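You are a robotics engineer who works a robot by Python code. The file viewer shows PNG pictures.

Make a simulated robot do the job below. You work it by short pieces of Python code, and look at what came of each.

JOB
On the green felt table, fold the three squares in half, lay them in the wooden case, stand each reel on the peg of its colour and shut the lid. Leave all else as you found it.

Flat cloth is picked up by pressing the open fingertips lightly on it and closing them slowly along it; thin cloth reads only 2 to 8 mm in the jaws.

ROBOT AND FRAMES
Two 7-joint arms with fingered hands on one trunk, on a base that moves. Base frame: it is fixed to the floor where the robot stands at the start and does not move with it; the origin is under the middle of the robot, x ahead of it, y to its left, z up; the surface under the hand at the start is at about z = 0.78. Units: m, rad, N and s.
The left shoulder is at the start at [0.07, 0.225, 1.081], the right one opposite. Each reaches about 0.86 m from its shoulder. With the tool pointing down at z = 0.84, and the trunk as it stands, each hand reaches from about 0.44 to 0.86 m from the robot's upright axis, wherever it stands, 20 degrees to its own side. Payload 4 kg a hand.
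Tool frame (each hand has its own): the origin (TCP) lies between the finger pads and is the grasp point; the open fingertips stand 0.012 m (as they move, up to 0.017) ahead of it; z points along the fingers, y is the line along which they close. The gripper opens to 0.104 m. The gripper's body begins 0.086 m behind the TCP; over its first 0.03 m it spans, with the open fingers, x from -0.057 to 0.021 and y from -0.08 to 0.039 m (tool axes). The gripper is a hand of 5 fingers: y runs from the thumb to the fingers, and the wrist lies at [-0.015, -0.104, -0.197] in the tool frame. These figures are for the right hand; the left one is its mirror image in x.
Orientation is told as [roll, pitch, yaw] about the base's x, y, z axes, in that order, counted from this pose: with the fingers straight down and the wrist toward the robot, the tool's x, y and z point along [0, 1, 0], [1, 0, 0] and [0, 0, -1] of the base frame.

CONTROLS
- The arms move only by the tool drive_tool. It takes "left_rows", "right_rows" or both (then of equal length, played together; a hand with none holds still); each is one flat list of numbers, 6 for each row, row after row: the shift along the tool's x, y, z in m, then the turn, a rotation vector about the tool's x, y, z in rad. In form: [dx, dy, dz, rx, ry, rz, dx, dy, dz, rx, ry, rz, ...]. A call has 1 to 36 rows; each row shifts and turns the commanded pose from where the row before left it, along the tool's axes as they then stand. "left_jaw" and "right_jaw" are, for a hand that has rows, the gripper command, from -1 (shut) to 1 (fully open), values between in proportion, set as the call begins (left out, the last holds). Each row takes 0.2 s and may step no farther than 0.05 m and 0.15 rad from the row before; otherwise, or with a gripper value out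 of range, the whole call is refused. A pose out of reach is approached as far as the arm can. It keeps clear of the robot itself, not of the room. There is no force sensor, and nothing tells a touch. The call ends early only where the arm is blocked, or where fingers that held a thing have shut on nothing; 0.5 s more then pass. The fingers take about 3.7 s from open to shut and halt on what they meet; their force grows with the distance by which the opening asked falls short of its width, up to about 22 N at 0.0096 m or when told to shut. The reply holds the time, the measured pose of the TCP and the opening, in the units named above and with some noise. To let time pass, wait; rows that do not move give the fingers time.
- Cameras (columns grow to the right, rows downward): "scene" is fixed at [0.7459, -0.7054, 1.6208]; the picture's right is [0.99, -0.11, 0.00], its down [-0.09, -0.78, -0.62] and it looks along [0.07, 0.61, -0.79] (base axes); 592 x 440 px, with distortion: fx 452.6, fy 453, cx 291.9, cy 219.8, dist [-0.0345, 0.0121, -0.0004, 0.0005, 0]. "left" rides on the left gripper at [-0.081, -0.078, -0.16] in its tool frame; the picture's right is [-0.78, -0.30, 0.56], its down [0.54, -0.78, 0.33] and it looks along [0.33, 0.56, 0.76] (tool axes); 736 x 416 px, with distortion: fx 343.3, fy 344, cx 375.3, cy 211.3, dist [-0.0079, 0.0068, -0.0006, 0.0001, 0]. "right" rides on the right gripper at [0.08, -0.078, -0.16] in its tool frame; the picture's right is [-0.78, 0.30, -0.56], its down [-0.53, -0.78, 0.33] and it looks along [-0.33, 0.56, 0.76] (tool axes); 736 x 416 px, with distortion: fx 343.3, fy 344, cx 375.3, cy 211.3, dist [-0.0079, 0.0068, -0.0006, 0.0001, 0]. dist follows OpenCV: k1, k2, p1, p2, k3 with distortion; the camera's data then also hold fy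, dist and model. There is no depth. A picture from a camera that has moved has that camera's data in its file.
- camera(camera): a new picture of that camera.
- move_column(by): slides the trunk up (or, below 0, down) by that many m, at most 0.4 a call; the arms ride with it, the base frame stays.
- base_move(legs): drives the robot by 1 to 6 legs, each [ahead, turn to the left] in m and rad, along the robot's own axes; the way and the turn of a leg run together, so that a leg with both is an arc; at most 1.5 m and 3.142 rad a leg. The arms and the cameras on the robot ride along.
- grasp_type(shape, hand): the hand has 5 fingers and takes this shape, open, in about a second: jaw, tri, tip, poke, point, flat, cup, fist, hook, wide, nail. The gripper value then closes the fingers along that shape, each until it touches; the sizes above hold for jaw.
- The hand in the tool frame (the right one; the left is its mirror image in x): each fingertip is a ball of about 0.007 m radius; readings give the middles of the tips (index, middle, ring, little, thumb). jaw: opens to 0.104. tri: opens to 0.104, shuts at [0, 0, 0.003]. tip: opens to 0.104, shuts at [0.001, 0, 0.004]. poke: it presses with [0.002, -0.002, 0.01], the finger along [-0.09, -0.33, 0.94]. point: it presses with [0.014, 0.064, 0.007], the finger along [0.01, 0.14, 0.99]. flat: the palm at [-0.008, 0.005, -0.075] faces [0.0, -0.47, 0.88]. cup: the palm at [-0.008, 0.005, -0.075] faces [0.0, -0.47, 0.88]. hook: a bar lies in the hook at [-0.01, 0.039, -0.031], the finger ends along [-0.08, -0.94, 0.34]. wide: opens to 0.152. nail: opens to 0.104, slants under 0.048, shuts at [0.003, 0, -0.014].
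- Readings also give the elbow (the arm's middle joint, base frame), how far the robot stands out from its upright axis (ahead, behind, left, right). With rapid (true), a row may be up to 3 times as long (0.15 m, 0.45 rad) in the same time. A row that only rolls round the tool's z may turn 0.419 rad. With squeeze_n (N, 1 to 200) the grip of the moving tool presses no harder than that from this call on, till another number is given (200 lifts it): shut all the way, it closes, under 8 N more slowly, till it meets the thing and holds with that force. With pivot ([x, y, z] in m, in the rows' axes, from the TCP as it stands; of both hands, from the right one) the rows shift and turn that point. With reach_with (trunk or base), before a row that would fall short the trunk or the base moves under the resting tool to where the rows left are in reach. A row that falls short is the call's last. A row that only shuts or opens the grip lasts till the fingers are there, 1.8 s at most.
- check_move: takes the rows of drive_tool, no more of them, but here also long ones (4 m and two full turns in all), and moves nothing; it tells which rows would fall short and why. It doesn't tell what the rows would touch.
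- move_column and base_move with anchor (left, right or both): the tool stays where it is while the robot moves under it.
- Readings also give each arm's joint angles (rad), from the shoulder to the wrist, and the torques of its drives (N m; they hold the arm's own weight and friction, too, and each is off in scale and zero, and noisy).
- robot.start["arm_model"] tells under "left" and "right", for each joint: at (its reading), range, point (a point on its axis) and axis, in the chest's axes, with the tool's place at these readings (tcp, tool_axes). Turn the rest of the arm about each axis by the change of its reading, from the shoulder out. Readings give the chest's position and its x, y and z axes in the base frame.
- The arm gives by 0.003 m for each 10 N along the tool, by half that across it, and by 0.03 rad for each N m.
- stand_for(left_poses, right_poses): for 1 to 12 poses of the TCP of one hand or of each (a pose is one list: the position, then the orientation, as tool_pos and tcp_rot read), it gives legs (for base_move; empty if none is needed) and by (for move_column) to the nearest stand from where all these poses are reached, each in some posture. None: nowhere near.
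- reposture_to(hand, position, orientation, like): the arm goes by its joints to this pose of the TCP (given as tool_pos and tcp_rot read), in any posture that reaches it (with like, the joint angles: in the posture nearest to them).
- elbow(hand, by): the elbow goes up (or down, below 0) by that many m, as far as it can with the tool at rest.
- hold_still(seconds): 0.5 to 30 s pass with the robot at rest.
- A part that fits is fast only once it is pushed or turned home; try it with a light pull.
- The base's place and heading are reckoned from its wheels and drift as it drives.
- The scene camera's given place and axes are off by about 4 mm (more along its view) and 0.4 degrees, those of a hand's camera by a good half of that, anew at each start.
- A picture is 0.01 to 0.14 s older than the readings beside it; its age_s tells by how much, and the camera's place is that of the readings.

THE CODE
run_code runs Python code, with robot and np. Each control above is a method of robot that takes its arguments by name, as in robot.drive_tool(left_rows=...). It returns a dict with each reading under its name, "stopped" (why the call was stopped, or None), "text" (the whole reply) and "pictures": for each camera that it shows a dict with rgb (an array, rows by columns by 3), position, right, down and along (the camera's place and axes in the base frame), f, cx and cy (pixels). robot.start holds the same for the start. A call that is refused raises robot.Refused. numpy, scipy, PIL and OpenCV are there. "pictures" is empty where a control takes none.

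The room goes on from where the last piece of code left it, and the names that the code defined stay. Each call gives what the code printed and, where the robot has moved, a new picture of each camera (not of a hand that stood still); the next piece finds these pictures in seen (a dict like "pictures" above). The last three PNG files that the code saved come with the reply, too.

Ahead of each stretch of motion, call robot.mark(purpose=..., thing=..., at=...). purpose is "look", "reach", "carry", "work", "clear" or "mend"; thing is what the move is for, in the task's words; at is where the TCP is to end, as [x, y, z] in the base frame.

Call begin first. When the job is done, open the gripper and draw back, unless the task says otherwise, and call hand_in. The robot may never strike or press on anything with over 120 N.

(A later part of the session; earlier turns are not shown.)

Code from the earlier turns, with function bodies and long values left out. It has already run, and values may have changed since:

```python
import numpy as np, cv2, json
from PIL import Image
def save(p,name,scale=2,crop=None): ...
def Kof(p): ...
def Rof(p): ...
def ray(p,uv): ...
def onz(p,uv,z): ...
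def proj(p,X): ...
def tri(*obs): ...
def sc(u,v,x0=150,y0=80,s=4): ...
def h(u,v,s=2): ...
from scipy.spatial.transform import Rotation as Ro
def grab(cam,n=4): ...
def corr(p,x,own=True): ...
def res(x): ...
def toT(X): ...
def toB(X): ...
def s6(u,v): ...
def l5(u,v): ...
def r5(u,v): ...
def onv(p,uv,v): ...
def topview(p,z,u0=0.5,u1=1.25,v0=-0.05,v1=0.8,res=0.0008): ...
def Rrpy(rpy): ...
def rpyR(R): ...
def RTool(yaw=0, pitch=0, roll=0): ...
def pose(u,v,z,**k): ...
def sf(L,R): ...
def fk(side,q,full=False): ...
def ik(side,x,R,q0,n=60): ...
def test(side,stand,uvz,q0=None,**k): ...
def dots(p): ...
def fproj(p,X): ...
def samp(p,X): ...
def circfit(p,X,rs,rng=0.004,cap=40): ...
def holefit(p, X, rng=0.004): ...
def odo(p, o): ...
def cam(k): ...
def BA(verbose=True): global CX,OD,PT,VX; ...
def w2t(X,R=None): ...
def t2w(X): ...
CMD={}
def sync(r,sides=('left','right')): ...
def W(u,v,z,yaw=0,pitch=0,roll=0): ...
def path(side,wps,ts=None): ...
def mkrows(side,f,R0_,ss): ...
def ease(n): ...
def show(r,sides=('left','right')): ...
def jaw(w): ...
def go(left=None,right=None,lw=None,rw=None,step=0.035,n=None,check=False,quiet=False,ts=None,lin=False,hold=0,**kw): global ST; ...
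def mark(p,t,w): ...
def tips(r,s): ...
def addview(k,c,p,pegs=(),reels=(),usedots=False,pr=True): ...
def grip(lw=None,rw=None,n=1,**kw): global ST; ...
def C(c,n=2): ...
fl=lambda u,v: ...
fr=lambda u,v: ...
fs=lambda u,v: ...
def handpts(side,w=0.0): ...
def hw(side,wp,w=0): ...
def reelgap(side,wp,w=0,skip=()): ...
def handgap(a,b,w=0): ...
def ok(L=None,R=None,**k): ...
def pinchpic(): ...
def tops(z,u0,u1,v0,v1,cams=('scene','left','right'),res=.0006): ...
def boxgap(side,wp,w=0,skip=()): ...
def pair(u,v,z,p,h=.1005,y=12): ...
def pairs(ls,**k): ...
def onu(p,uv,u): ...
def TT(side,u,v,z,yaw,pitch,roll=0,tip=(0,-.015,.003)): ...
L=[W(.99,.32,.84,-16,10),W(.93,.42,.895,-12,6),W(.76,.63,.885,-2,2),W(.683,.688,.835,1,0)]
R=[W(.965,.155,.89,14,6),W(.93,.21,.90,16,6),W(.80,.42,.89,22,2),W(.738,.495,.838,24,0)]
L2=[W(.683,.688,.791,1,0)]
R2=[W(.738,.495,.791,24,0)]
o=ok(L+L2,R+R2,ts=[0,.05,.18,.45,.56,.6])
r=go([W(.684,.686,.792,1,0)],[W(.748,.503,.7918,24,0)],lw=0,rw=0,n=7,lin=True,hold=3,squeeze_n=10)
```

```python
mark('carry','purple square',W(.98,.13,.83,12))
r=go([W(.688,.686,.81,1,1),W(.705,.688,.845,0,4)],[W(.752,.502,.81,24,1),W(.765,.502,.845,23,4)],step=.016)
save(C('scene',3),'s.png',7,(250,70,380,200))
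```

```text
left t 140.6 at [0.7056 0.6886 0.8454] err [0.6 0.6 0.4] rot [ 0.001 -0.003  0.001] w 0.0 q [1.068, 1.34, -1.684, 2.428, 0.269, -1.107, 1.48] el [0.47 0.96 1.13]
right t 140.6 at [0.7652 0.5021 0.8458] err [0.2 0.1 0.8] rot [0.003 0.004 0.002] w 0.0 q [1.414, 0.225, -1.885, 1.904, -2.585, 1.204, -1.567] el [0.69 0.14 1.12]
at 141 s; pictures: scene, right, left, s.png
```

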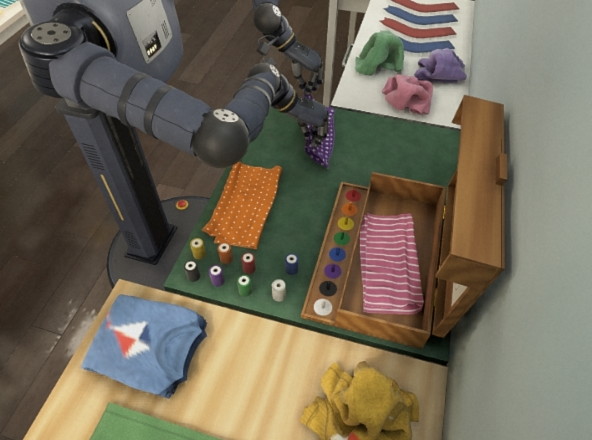

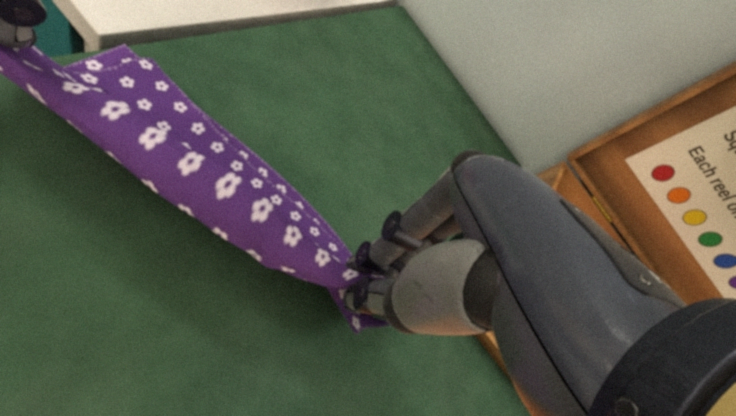

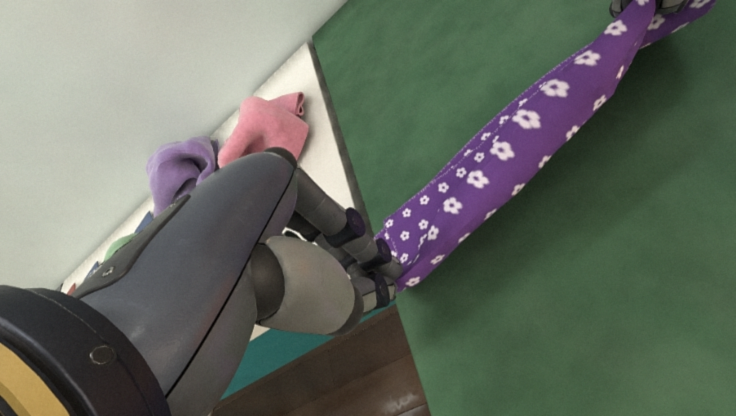

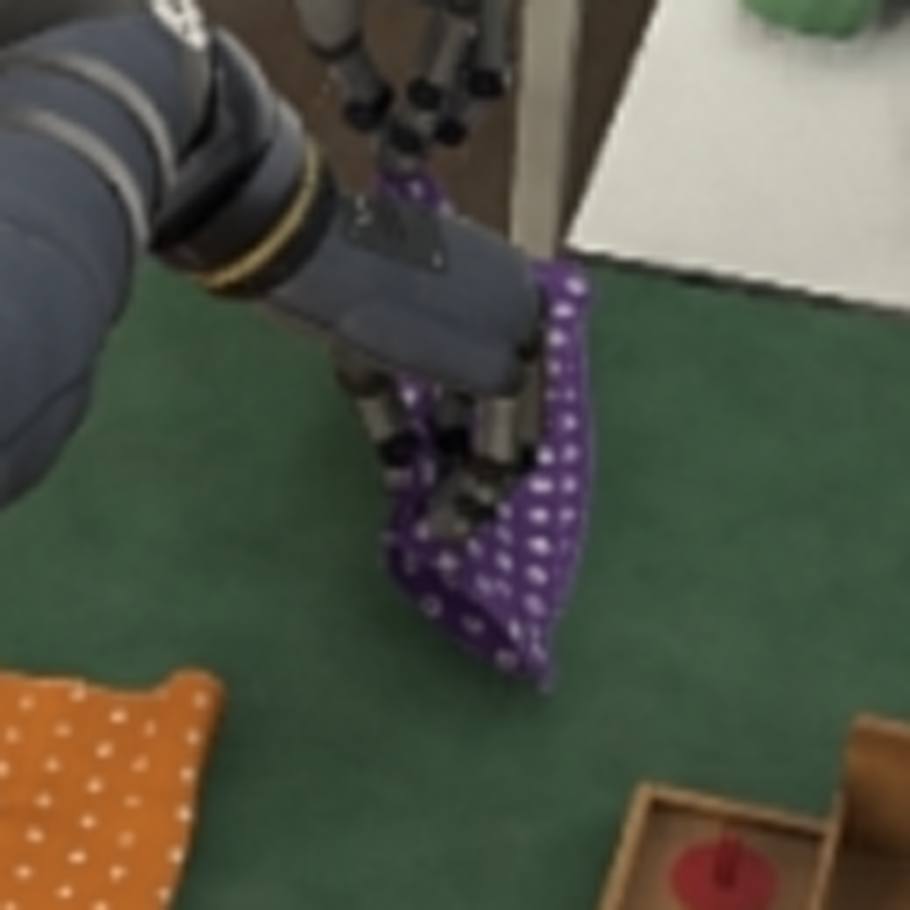

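```python
L=[W(.75,.685,.905,-3,8),W(.79,.60,.965,-8,12),W(.87,.385,.985,-13,15),W(.97,.333,.98,-13,17),W(1.066,.329,.945,-13,18)]
R=[W(.795,.494,.905,21,8),W(.812,.405,.965,17,12),W(.87,.189,.985,13,15),W(.97,.137,.98,13,17),W(1.066,.133,.945,13,18)]
for a,b in zip(L,R): print(boxgap('left',a),boxgap('right',b),handgap(a,b),np.linalg.norm(a[0]-b[0]).round(3))
TS=[0,.075,.18,.40,.51,.62]
o=ok(L,R,step=.03,ts=TS); print(o)
if o[0]:
    r=go(L,R,step=.03,ts=TS)
    lc=C('left'); rc=C('right',4); scn=C('scene',4)
    save(lc,'l.png',3,(340,0,736,416)); save(rc,'r.png',3,(0,0,400,416)); save(scn,'s.png',8,(370,170,460,330))
```

```text
('wallL', 0.306) ('wallL', 0.131) 0.026 0.196
('wallL', 0.241) ('wallL', 0.147) 0.032 0.196
('wallL', 0.133) ('front', 0.161) 0.037 0.196
('skL', 0.069) ('skR', 0.076) 0.039 0.196
('skL', 0.021) ('lidtop', 0.025) 0.04 0.196
(True, 'every row is in reach')
left t 145.5 at [1.067  0.3293 0.9459] err [1.  0.3 0.9] rot [0.    0.    0.003] w 0.0 q [1.393, -0.086, -1.485, 0.768, 0.634, -0.81, 0.969] el [0.7  0.59 1.12]
right t 145.5 at [1.0684 0.1344 0.9445] err [ 2.4  1.4 -0.5] rot [ 0.002 -0.     0.004] w 0.0 q [1.6, 0.723, -1.908, 1.121, -1.712, 0.354, -2.78] el [ 0.63 -0.01  1.18]
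at 146 s; pictures: scene, right, left, l.png, r.png, s.png
```

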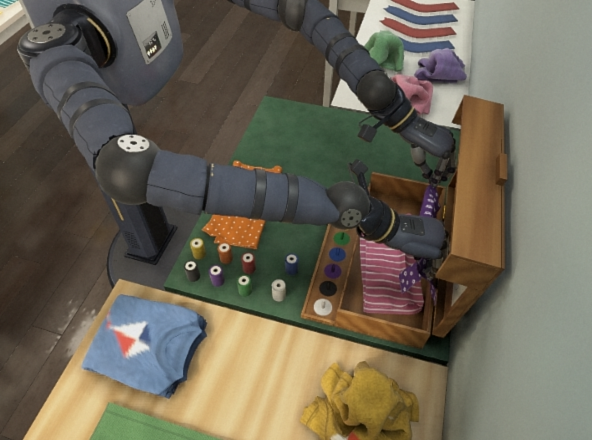

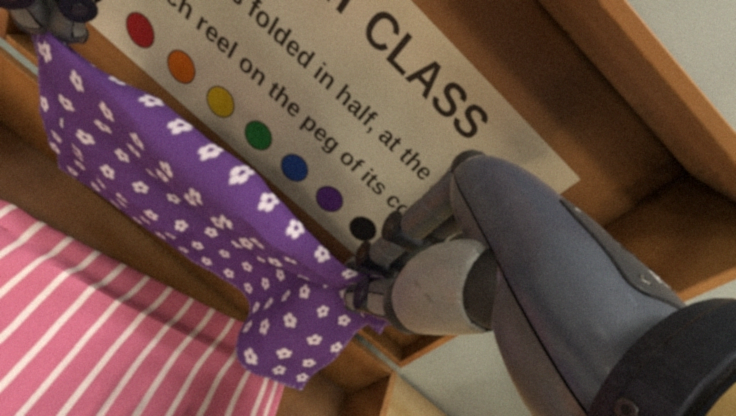

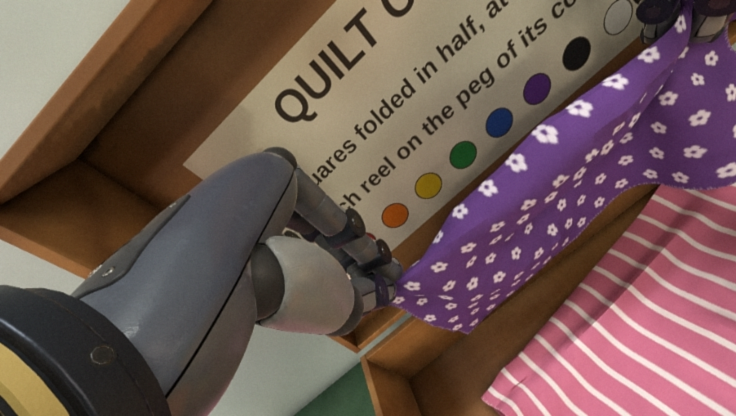

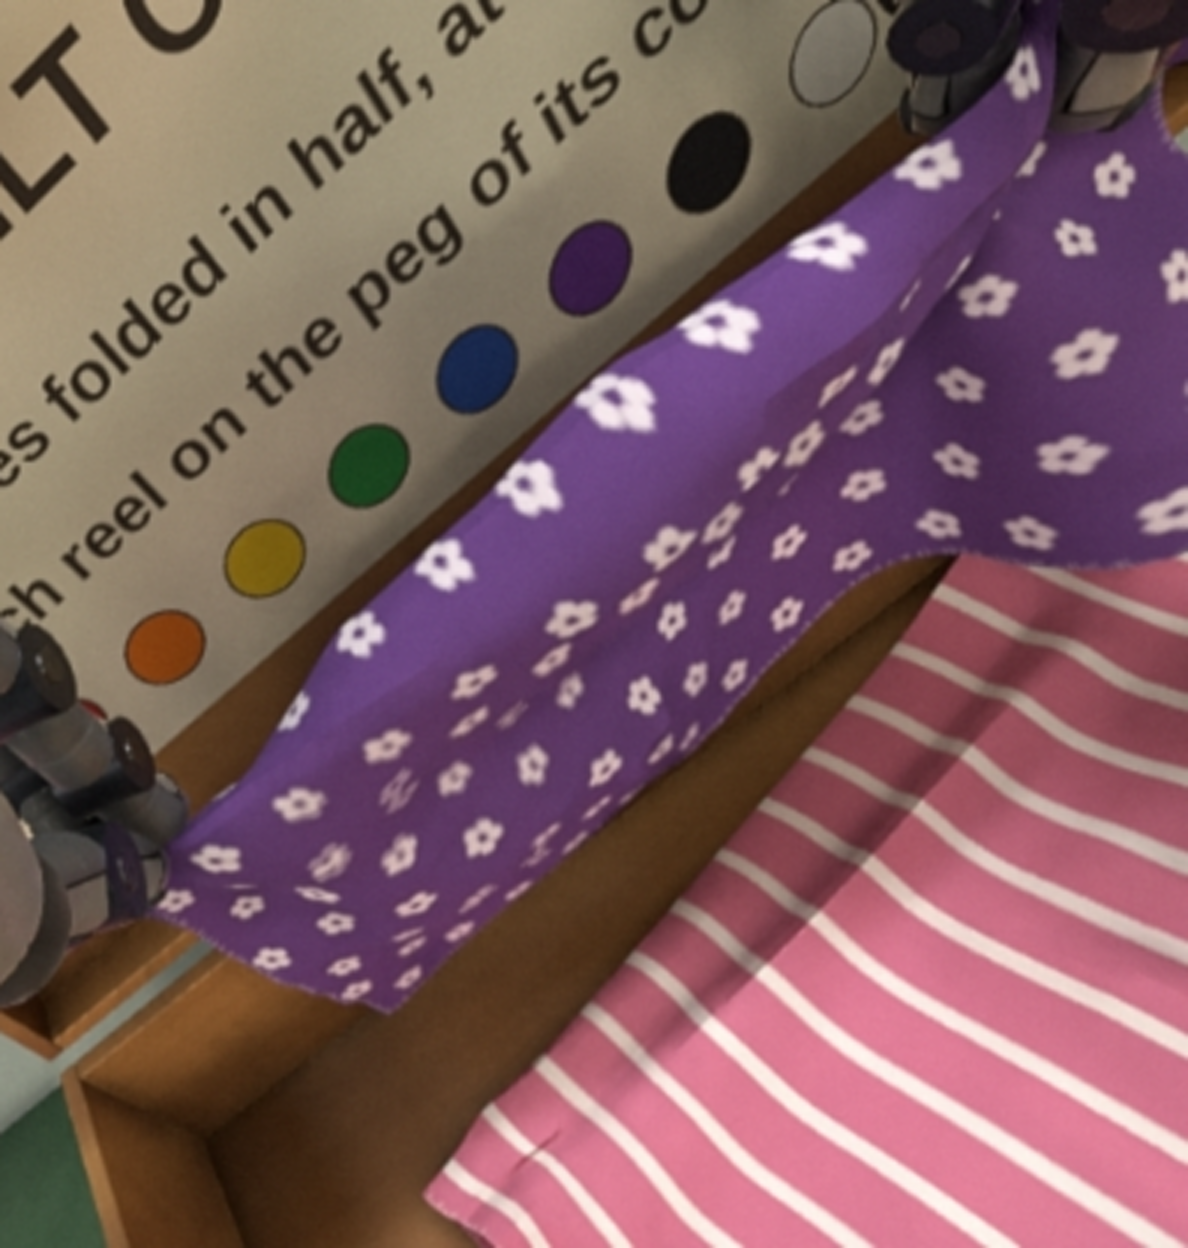

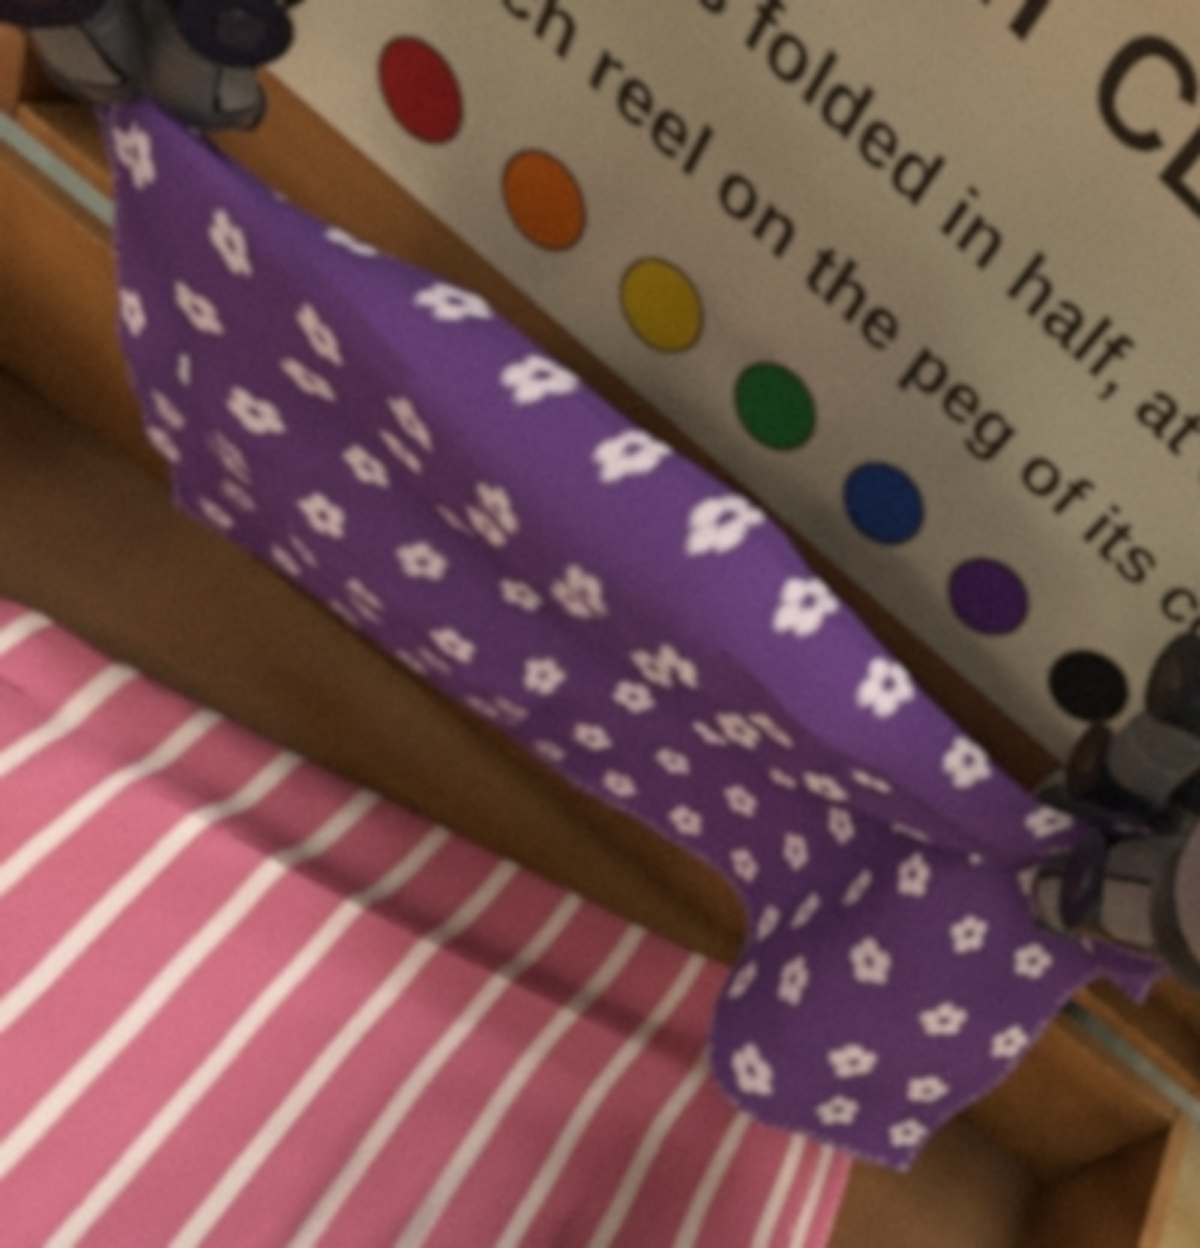

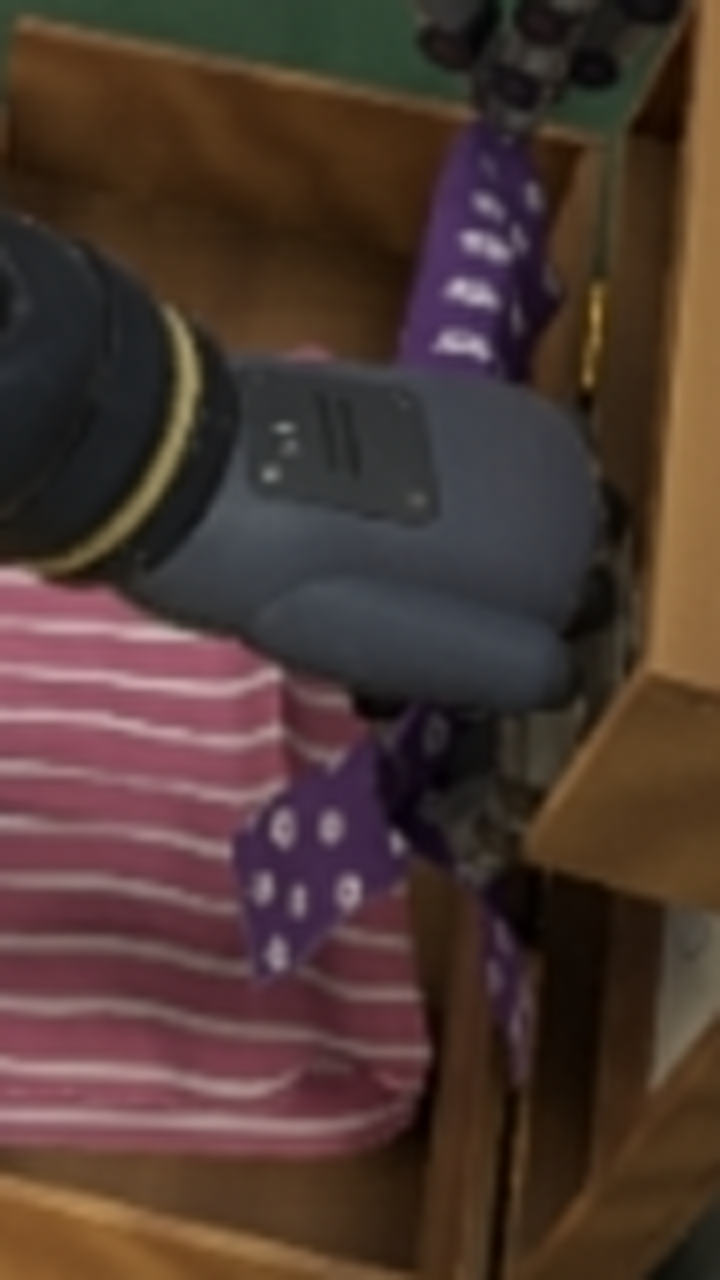

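```python
for n,o in {'nearR':[(rc,(301.5,389.7)),(scn,(402.3,292.7))],'flare':[(rc,(237,353)),(scn,(399,274.6))],'nearL':[(lc,(470,337)),(rc,(60,168))]}.items():
    X,e=tri(*o); print(n,toT(X),e)
print([toT(onv(scn,(434.8,304.8),v)) for v in(.10,.11,.12)])
r=robot.drive_tool if False else None
q=robot.camera(camera='scene'); print({k:q[k] for k in q if 'tool_pos' in k})
```

```text
nearR [1.0456 0.1088 0.8524] [array([ 0.3, -1. ]), array([-0.3,  0.1])]
flare [1.0384 0.1553 0.8453] [array([-1.9,  6.4]), array([ 1.8, -0.6])]
nearL [1.0814 0.3326 0.8174] [array([-1.6, -2.1]), array([-2.6,  1.8])]
[array([1.1091, 0.1   , 0.8525]), array([1.1123, 0.11  , 0.8358]), array([1.1156, 0.12  , 0.8191])]
{}
at 146 s; pictures: none, as the robot has not moved
```

```python
L=[W(1.05,.331,.94,-13,22),W(1.052,.332,.922,-13,26)]; R=[W(1.042,.131,.94,11,26),W(1.044,.131,.905,10,36)]
o=ok(L,R,step=.014); print(o,boxgap('right',R[-1]),boxgap('left',L[-1]),handgap(L[-1],R[-1]))
if o[0]:
    r=go(L,R,step=.014)
    lc=C('left'); rc=C('right',4); scn=C('scene',4)
    save(lc,'l.png',3,(340,0,736,416)); save(rc,'r.png',3,(0,0,400,416)); save(scn,'s.png',8,(370,170,460,330))
```

```text
(True, 'every row is in reach') ('railR', 0.055) ('skL', 0.028) 0.058
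left t 147.7 at [1.0522 0.332  0.923 ] err [0.2 0.  1. ] rot [-0.    -0.     0.002] w 0.0 q [1.319, 0.01, -1.559, 0.981, 0.319, -0.803, 1.279] el [0.7  0.63 1.1 ]
right t 147.7 at [1.0463 0.1321 0.9051] err [2.3 1.1 0.1] rot [ 0.004 -0.001  0.005] w 0.0 q [0.92, 0.819, -1.077, 1.339, -2.859, 0.304, -2.215] el [ 0.57 -0.04  1.04]
at 148 s; pictures: scene, right, left, l.png, r.png, s.png
```

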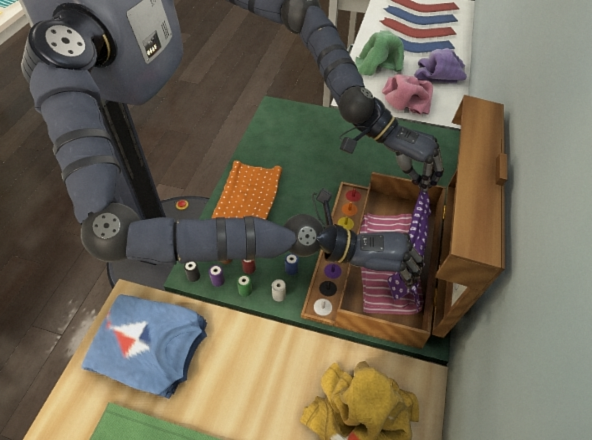

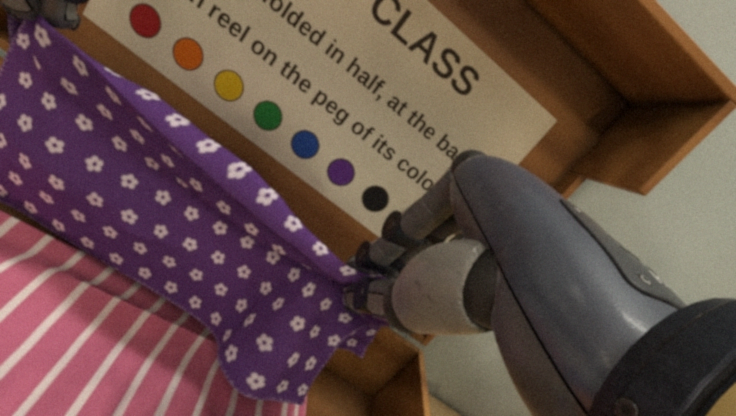

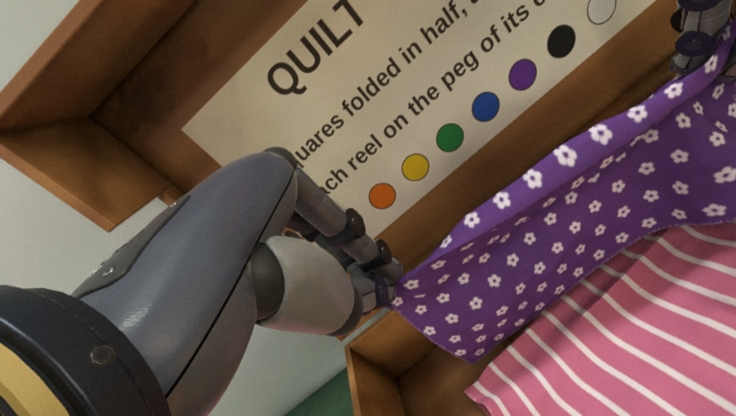

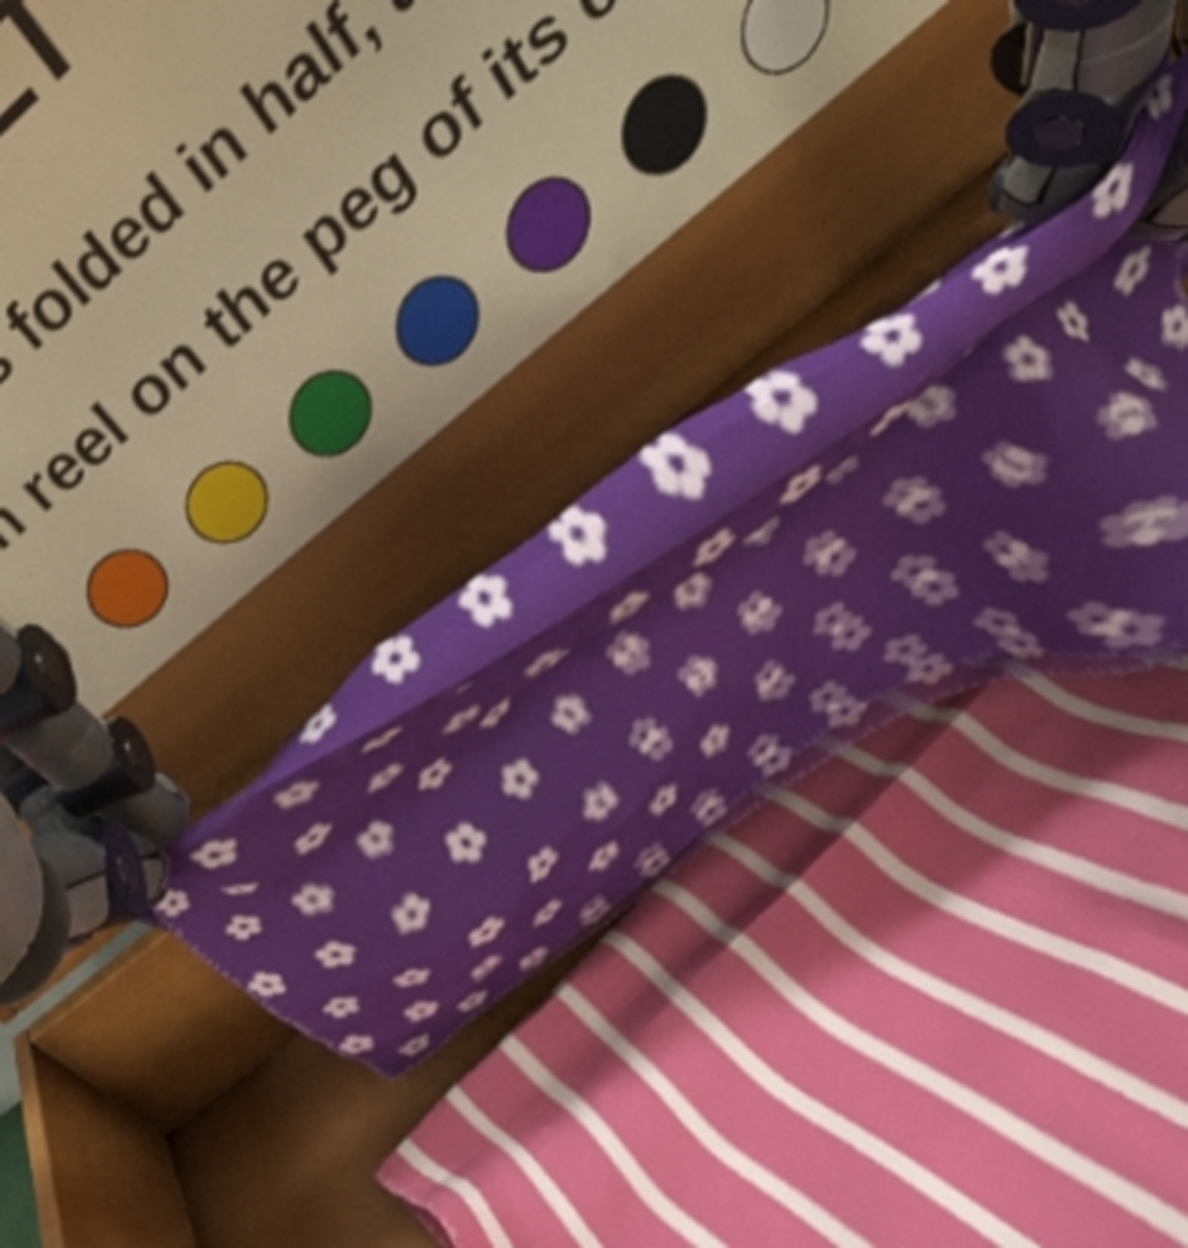

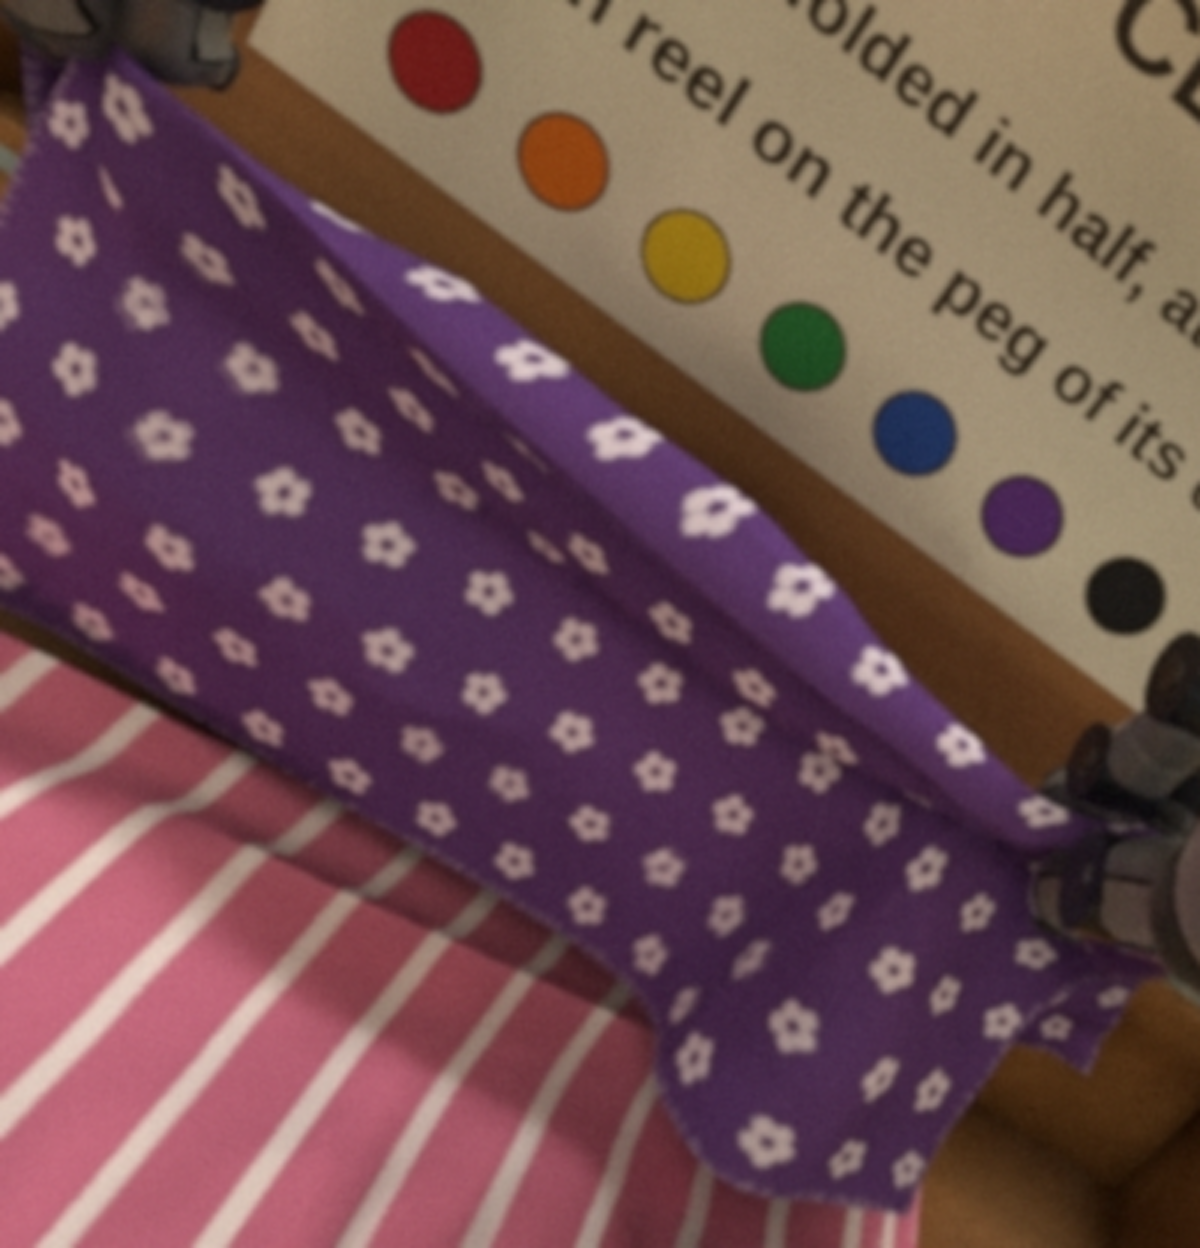

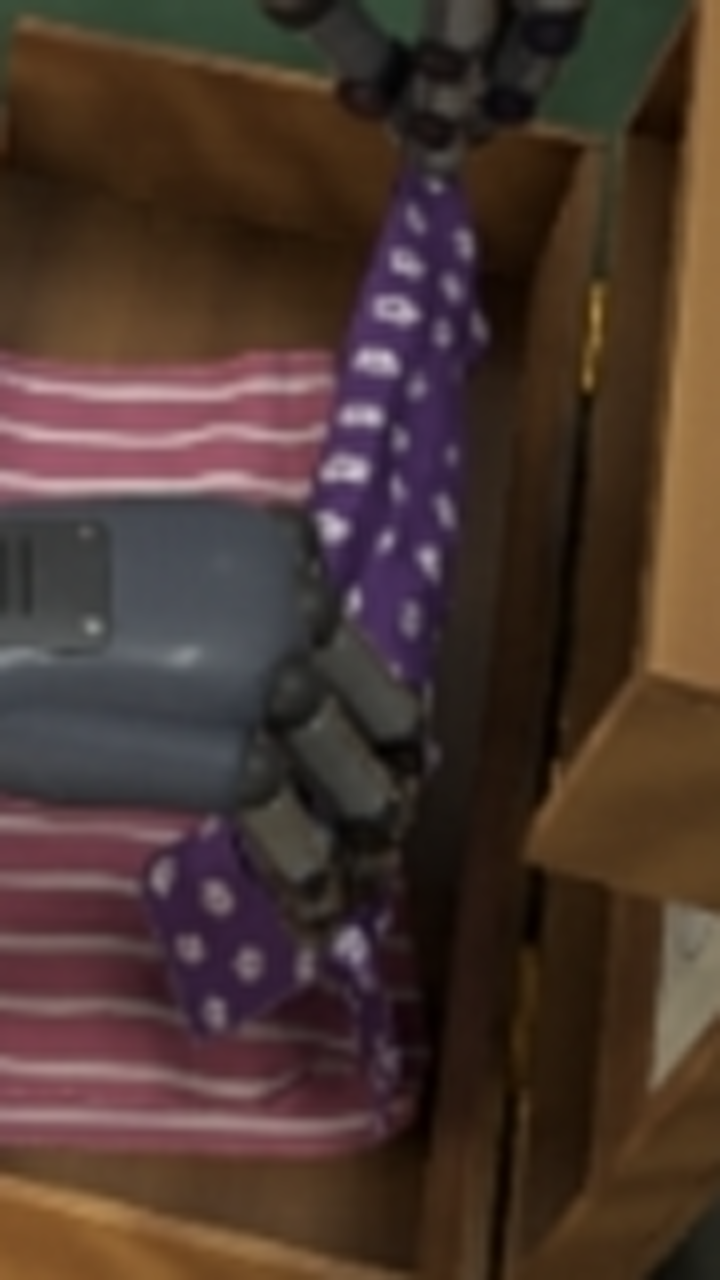

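```python
CMD['right']=(CMD['right'][0]+toB([.002,.001,0]),CMD['right'][1])
L=[W(1.07,.331,.916,-13,24),W(1.066,.331,.902,-13,23),W(1.043,.331,.882,-13,20),W(1.005,.331,.855,-13,15),W(.968,.331,.834,-13,10)]
R=[W(1.068,.133,.896,11,30),W(1.064,.133,.884,12,28),W(1.042,.133,.868,12,24),W(1.006,.133,.848,12,17),W(.970,.133,.832,12,10)]
TS=[0,.022,.037,.067,.112,.155]
o=ok(L,R,step=.012,ts=TS); print(o,[(boxgap('right',b,0),boxgap('left',a,0)) for a,b in zip(L,R)],boxgap('left',L[-1],.018))
if o[0]:
    r=go(L,R,step=.012,ts=TS)
    save(C('scene',3),'s.png',6,(300,160,480,350))
```

```text
(True, 'every row is in reach') [(('lidtop', 0.03), ('lidtop', 0.024)), (('back', 0.032), ('lidtop', 0.028)), (('back', 0.041), ('railL', 0.044)), (('wallR', 0.037), ('wallL', 0.031)), (('front', 0.015), ('front', 0.015))] ('front', 0.008)
left t 151.5 at [0.9683 0.3307 0.8346] err [ 0.3 -0.3  0.6] rot [-0.004 -0.002  0.002] w 0.0 q [1.229, 0.037, -1.585, 1.115, 0.504, -0.963, 1.206] el [0.69 0.63 1.07]
right t 151.5 at [0.9701 0.1319 0.8324] err [ 0.1 -1.1  0.4] rot [-0.002  0.002  0.004] w 0.0 q [1.225, 0.899, -1.578, 1.419, -2.236, 0.525, -2.487] el [ 0.58 -0.05  1.11]
at 151 s; pictures: scene, right, left, s.png
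```

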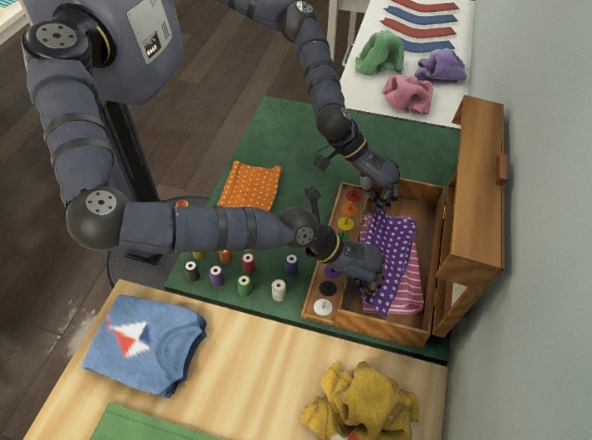

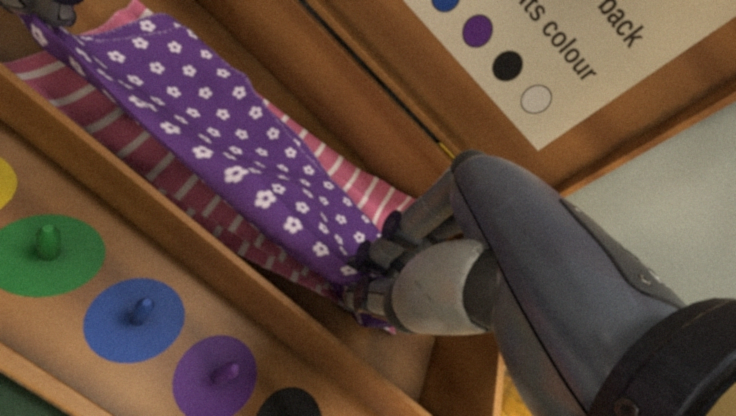

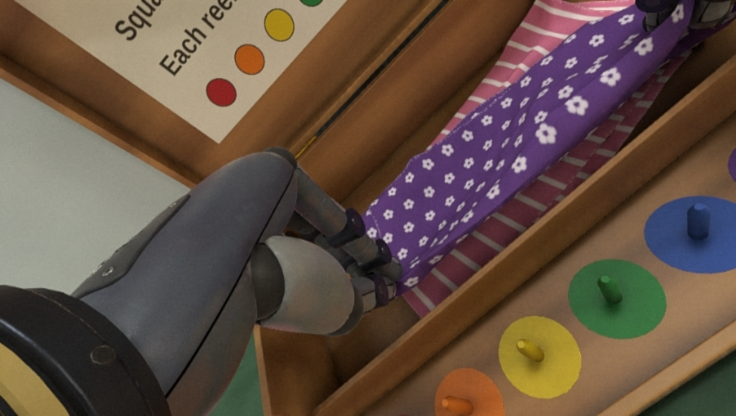

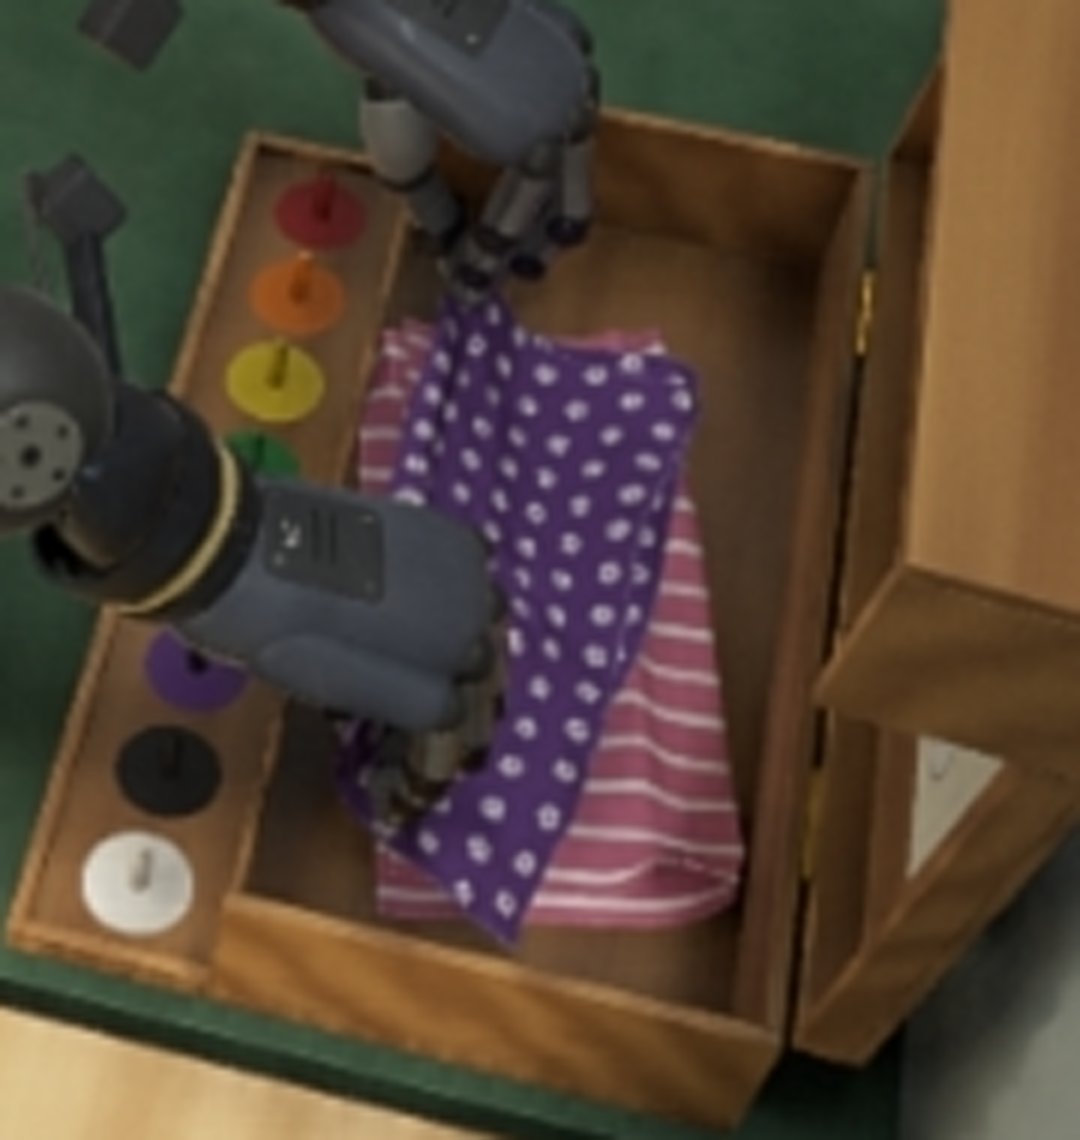

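```python
mark('clear','purple square',W(.96,.14,.895,12))
r=grip(.02,.022,squeeze_n=200)
L,R=pairs([(.972,.231,.858,10),(.96,.235,.90,10)],h=.099,y=13)
r=go(L,R,step=.025)
Image.fromarray(np.vstack([topview(C(c),.798,.92,1.12,.05,.41,.0003) for c in('right','left')])).save('top.png')
save(C('scene',3),'s.png',6,(300,160,480,350))
```

```text
left t 152.6 at [0.9687 0.3311 0.8348] err [0.7 0.1 0.8] rot [-0.004 -0.002  0.002] w 0.0214 q [1.229, 0.037, -1.587, 1.114, 0.504, -0.963, 1.204] el [0.69 0.63 1.07]
right t 152.6 at [0.9699 0.1327 0.8322] err [-0.1 -0.3  0.2] rot [-0.002  0.002  0.004] w 0.0207 q [1.223, 0.897, -1.578, 1.419, -2.238, 0.525, -2.485] el [ 0.58 -0.05  1.11]
left t 153.9 at [0.9602 0.3346 0.9014] err [0.2 0.6 1.4] rot [-0.004 -0.002  0.002] w 0.0214 q [1.326, 0.093, -1.541, 1.269, 0.588, -1.093, 1.183] el [0.7  0.65 1.1 ]
right t 153.9 at [0.9593 0.1354 0.9   ] err [-0.7 -0.6  0. ] rot [-0.002  0.002  0.007] w 0.0207 q [1.34, 0.976, -1.56, 1.557, -2.126, 0.646, -2.552] el [ 0.57 -0.07  1.14]
at 154 s; pictures: scene, right, left, top.png, s.png
```

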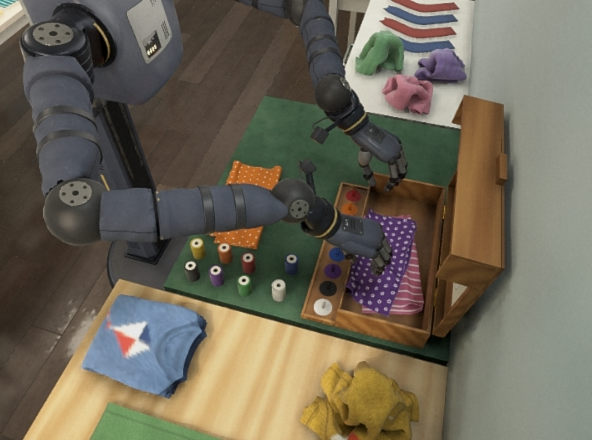

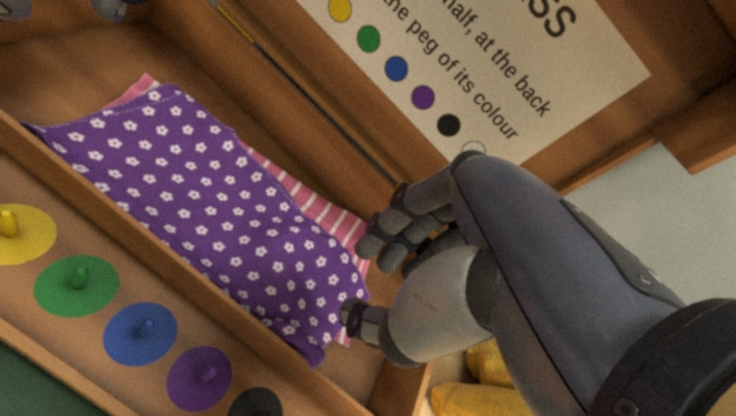

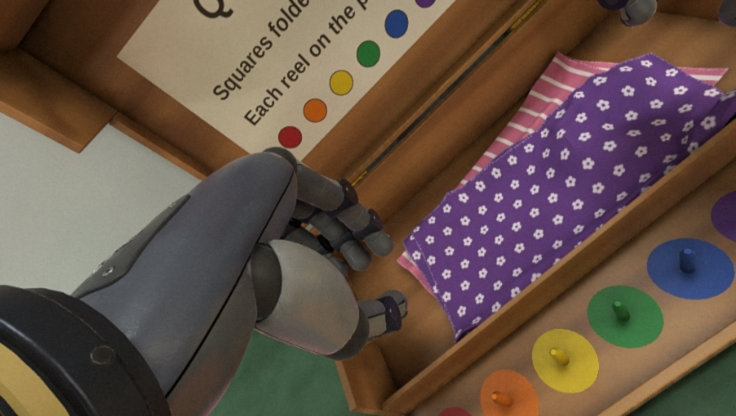

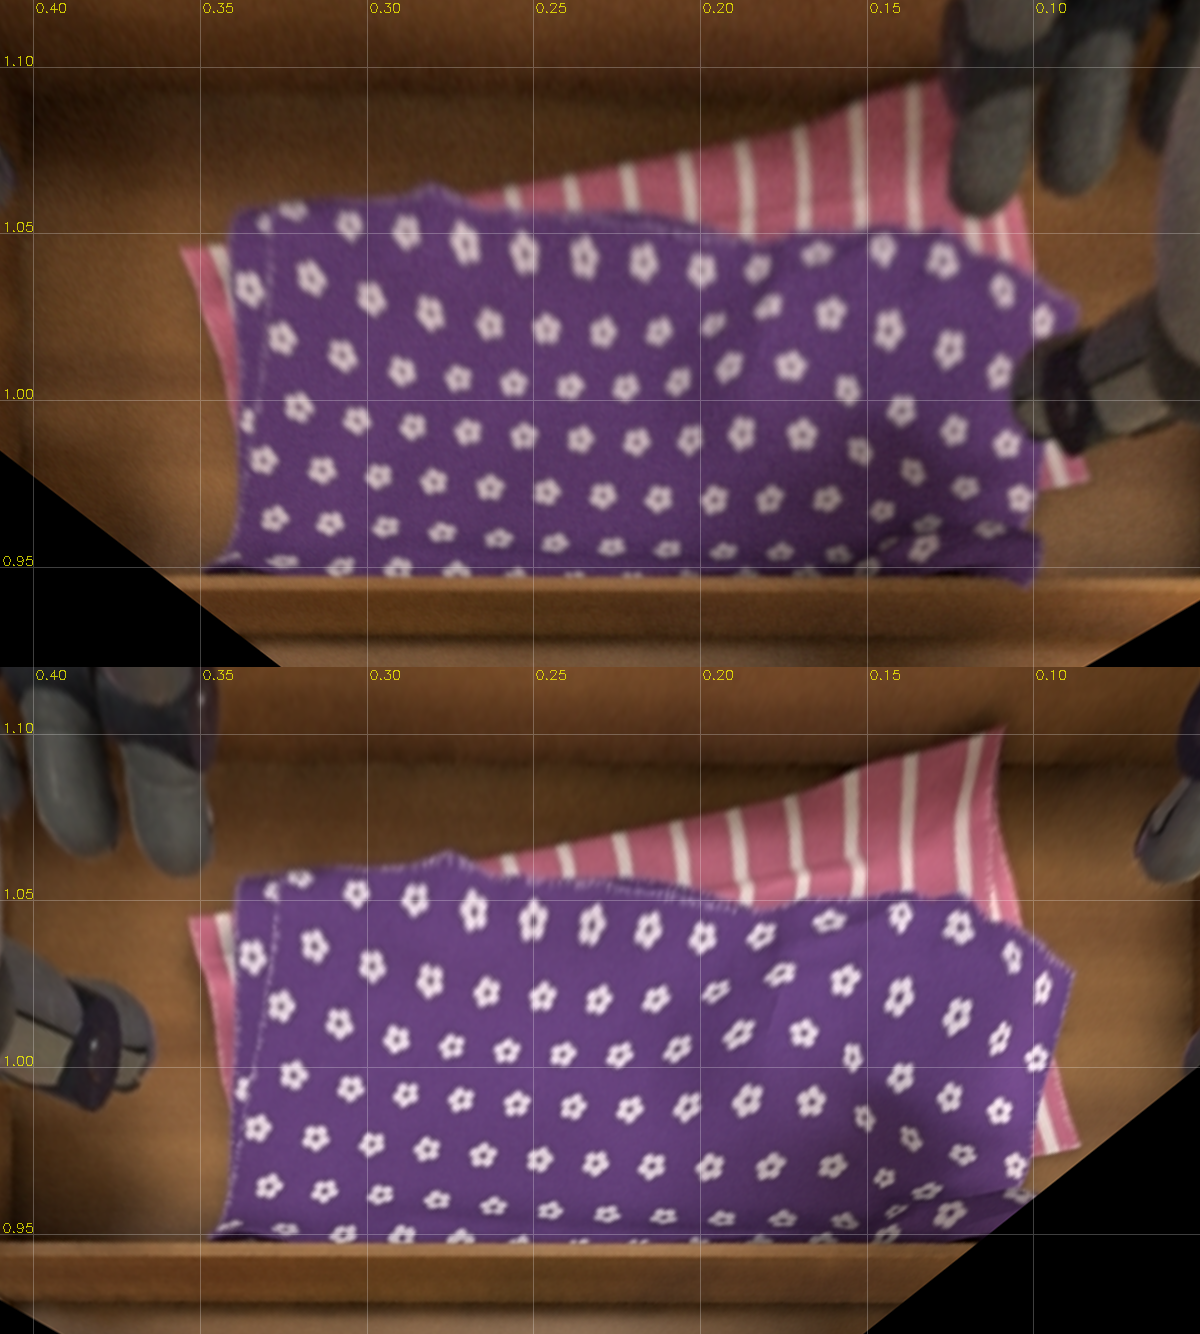

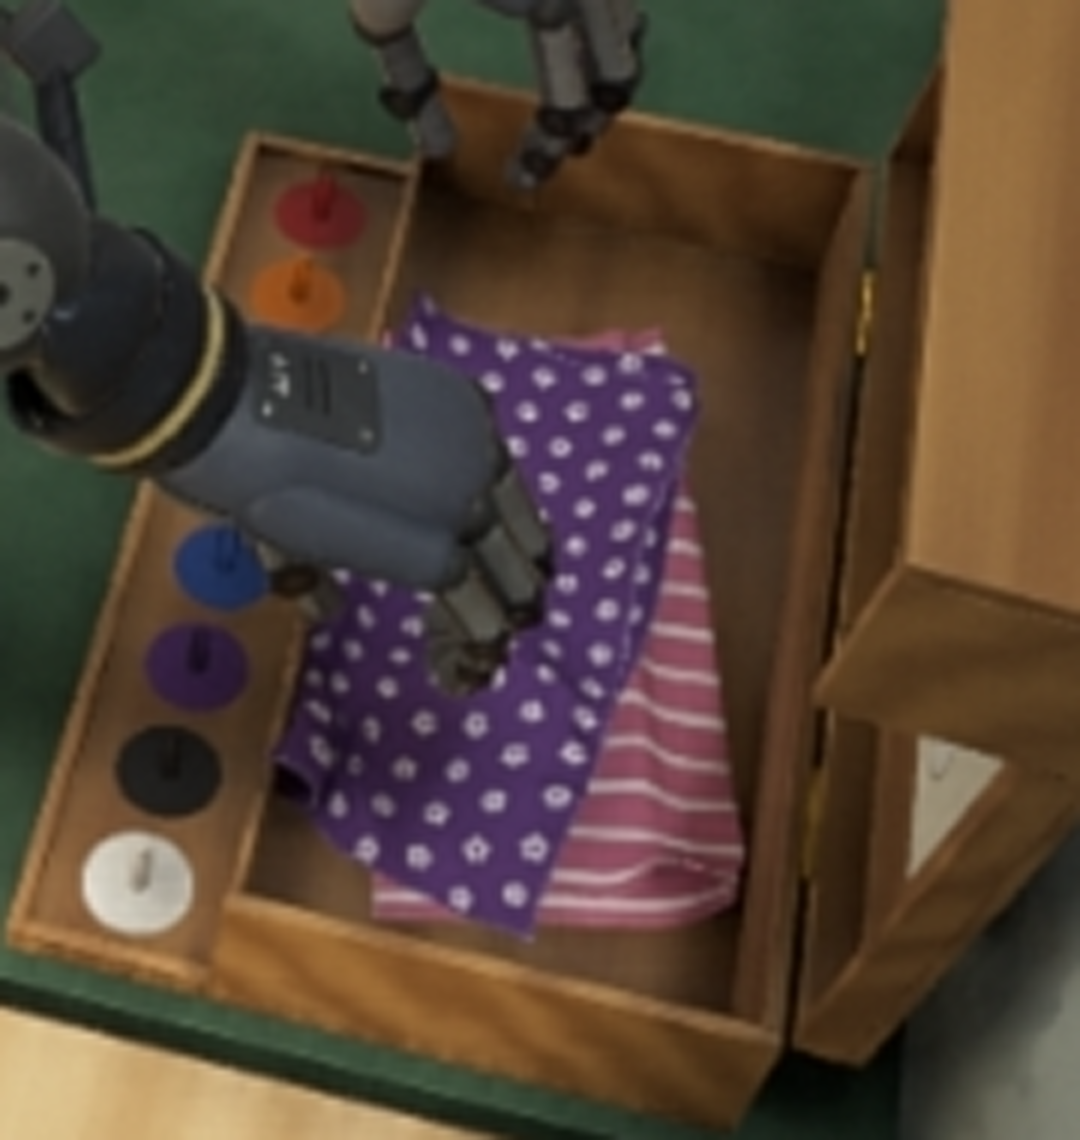

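```python
import inspect
ps=C('scene',6); pl=C('left',4); pr=C('right',4)
save(ps,'a.png',3,(150,60,480,330))
save(pl,'b.png',1.6)
save(pr,'c.png',1.6)
```

```text
at 154 s; pictures: a.png, b.png, c.png
```

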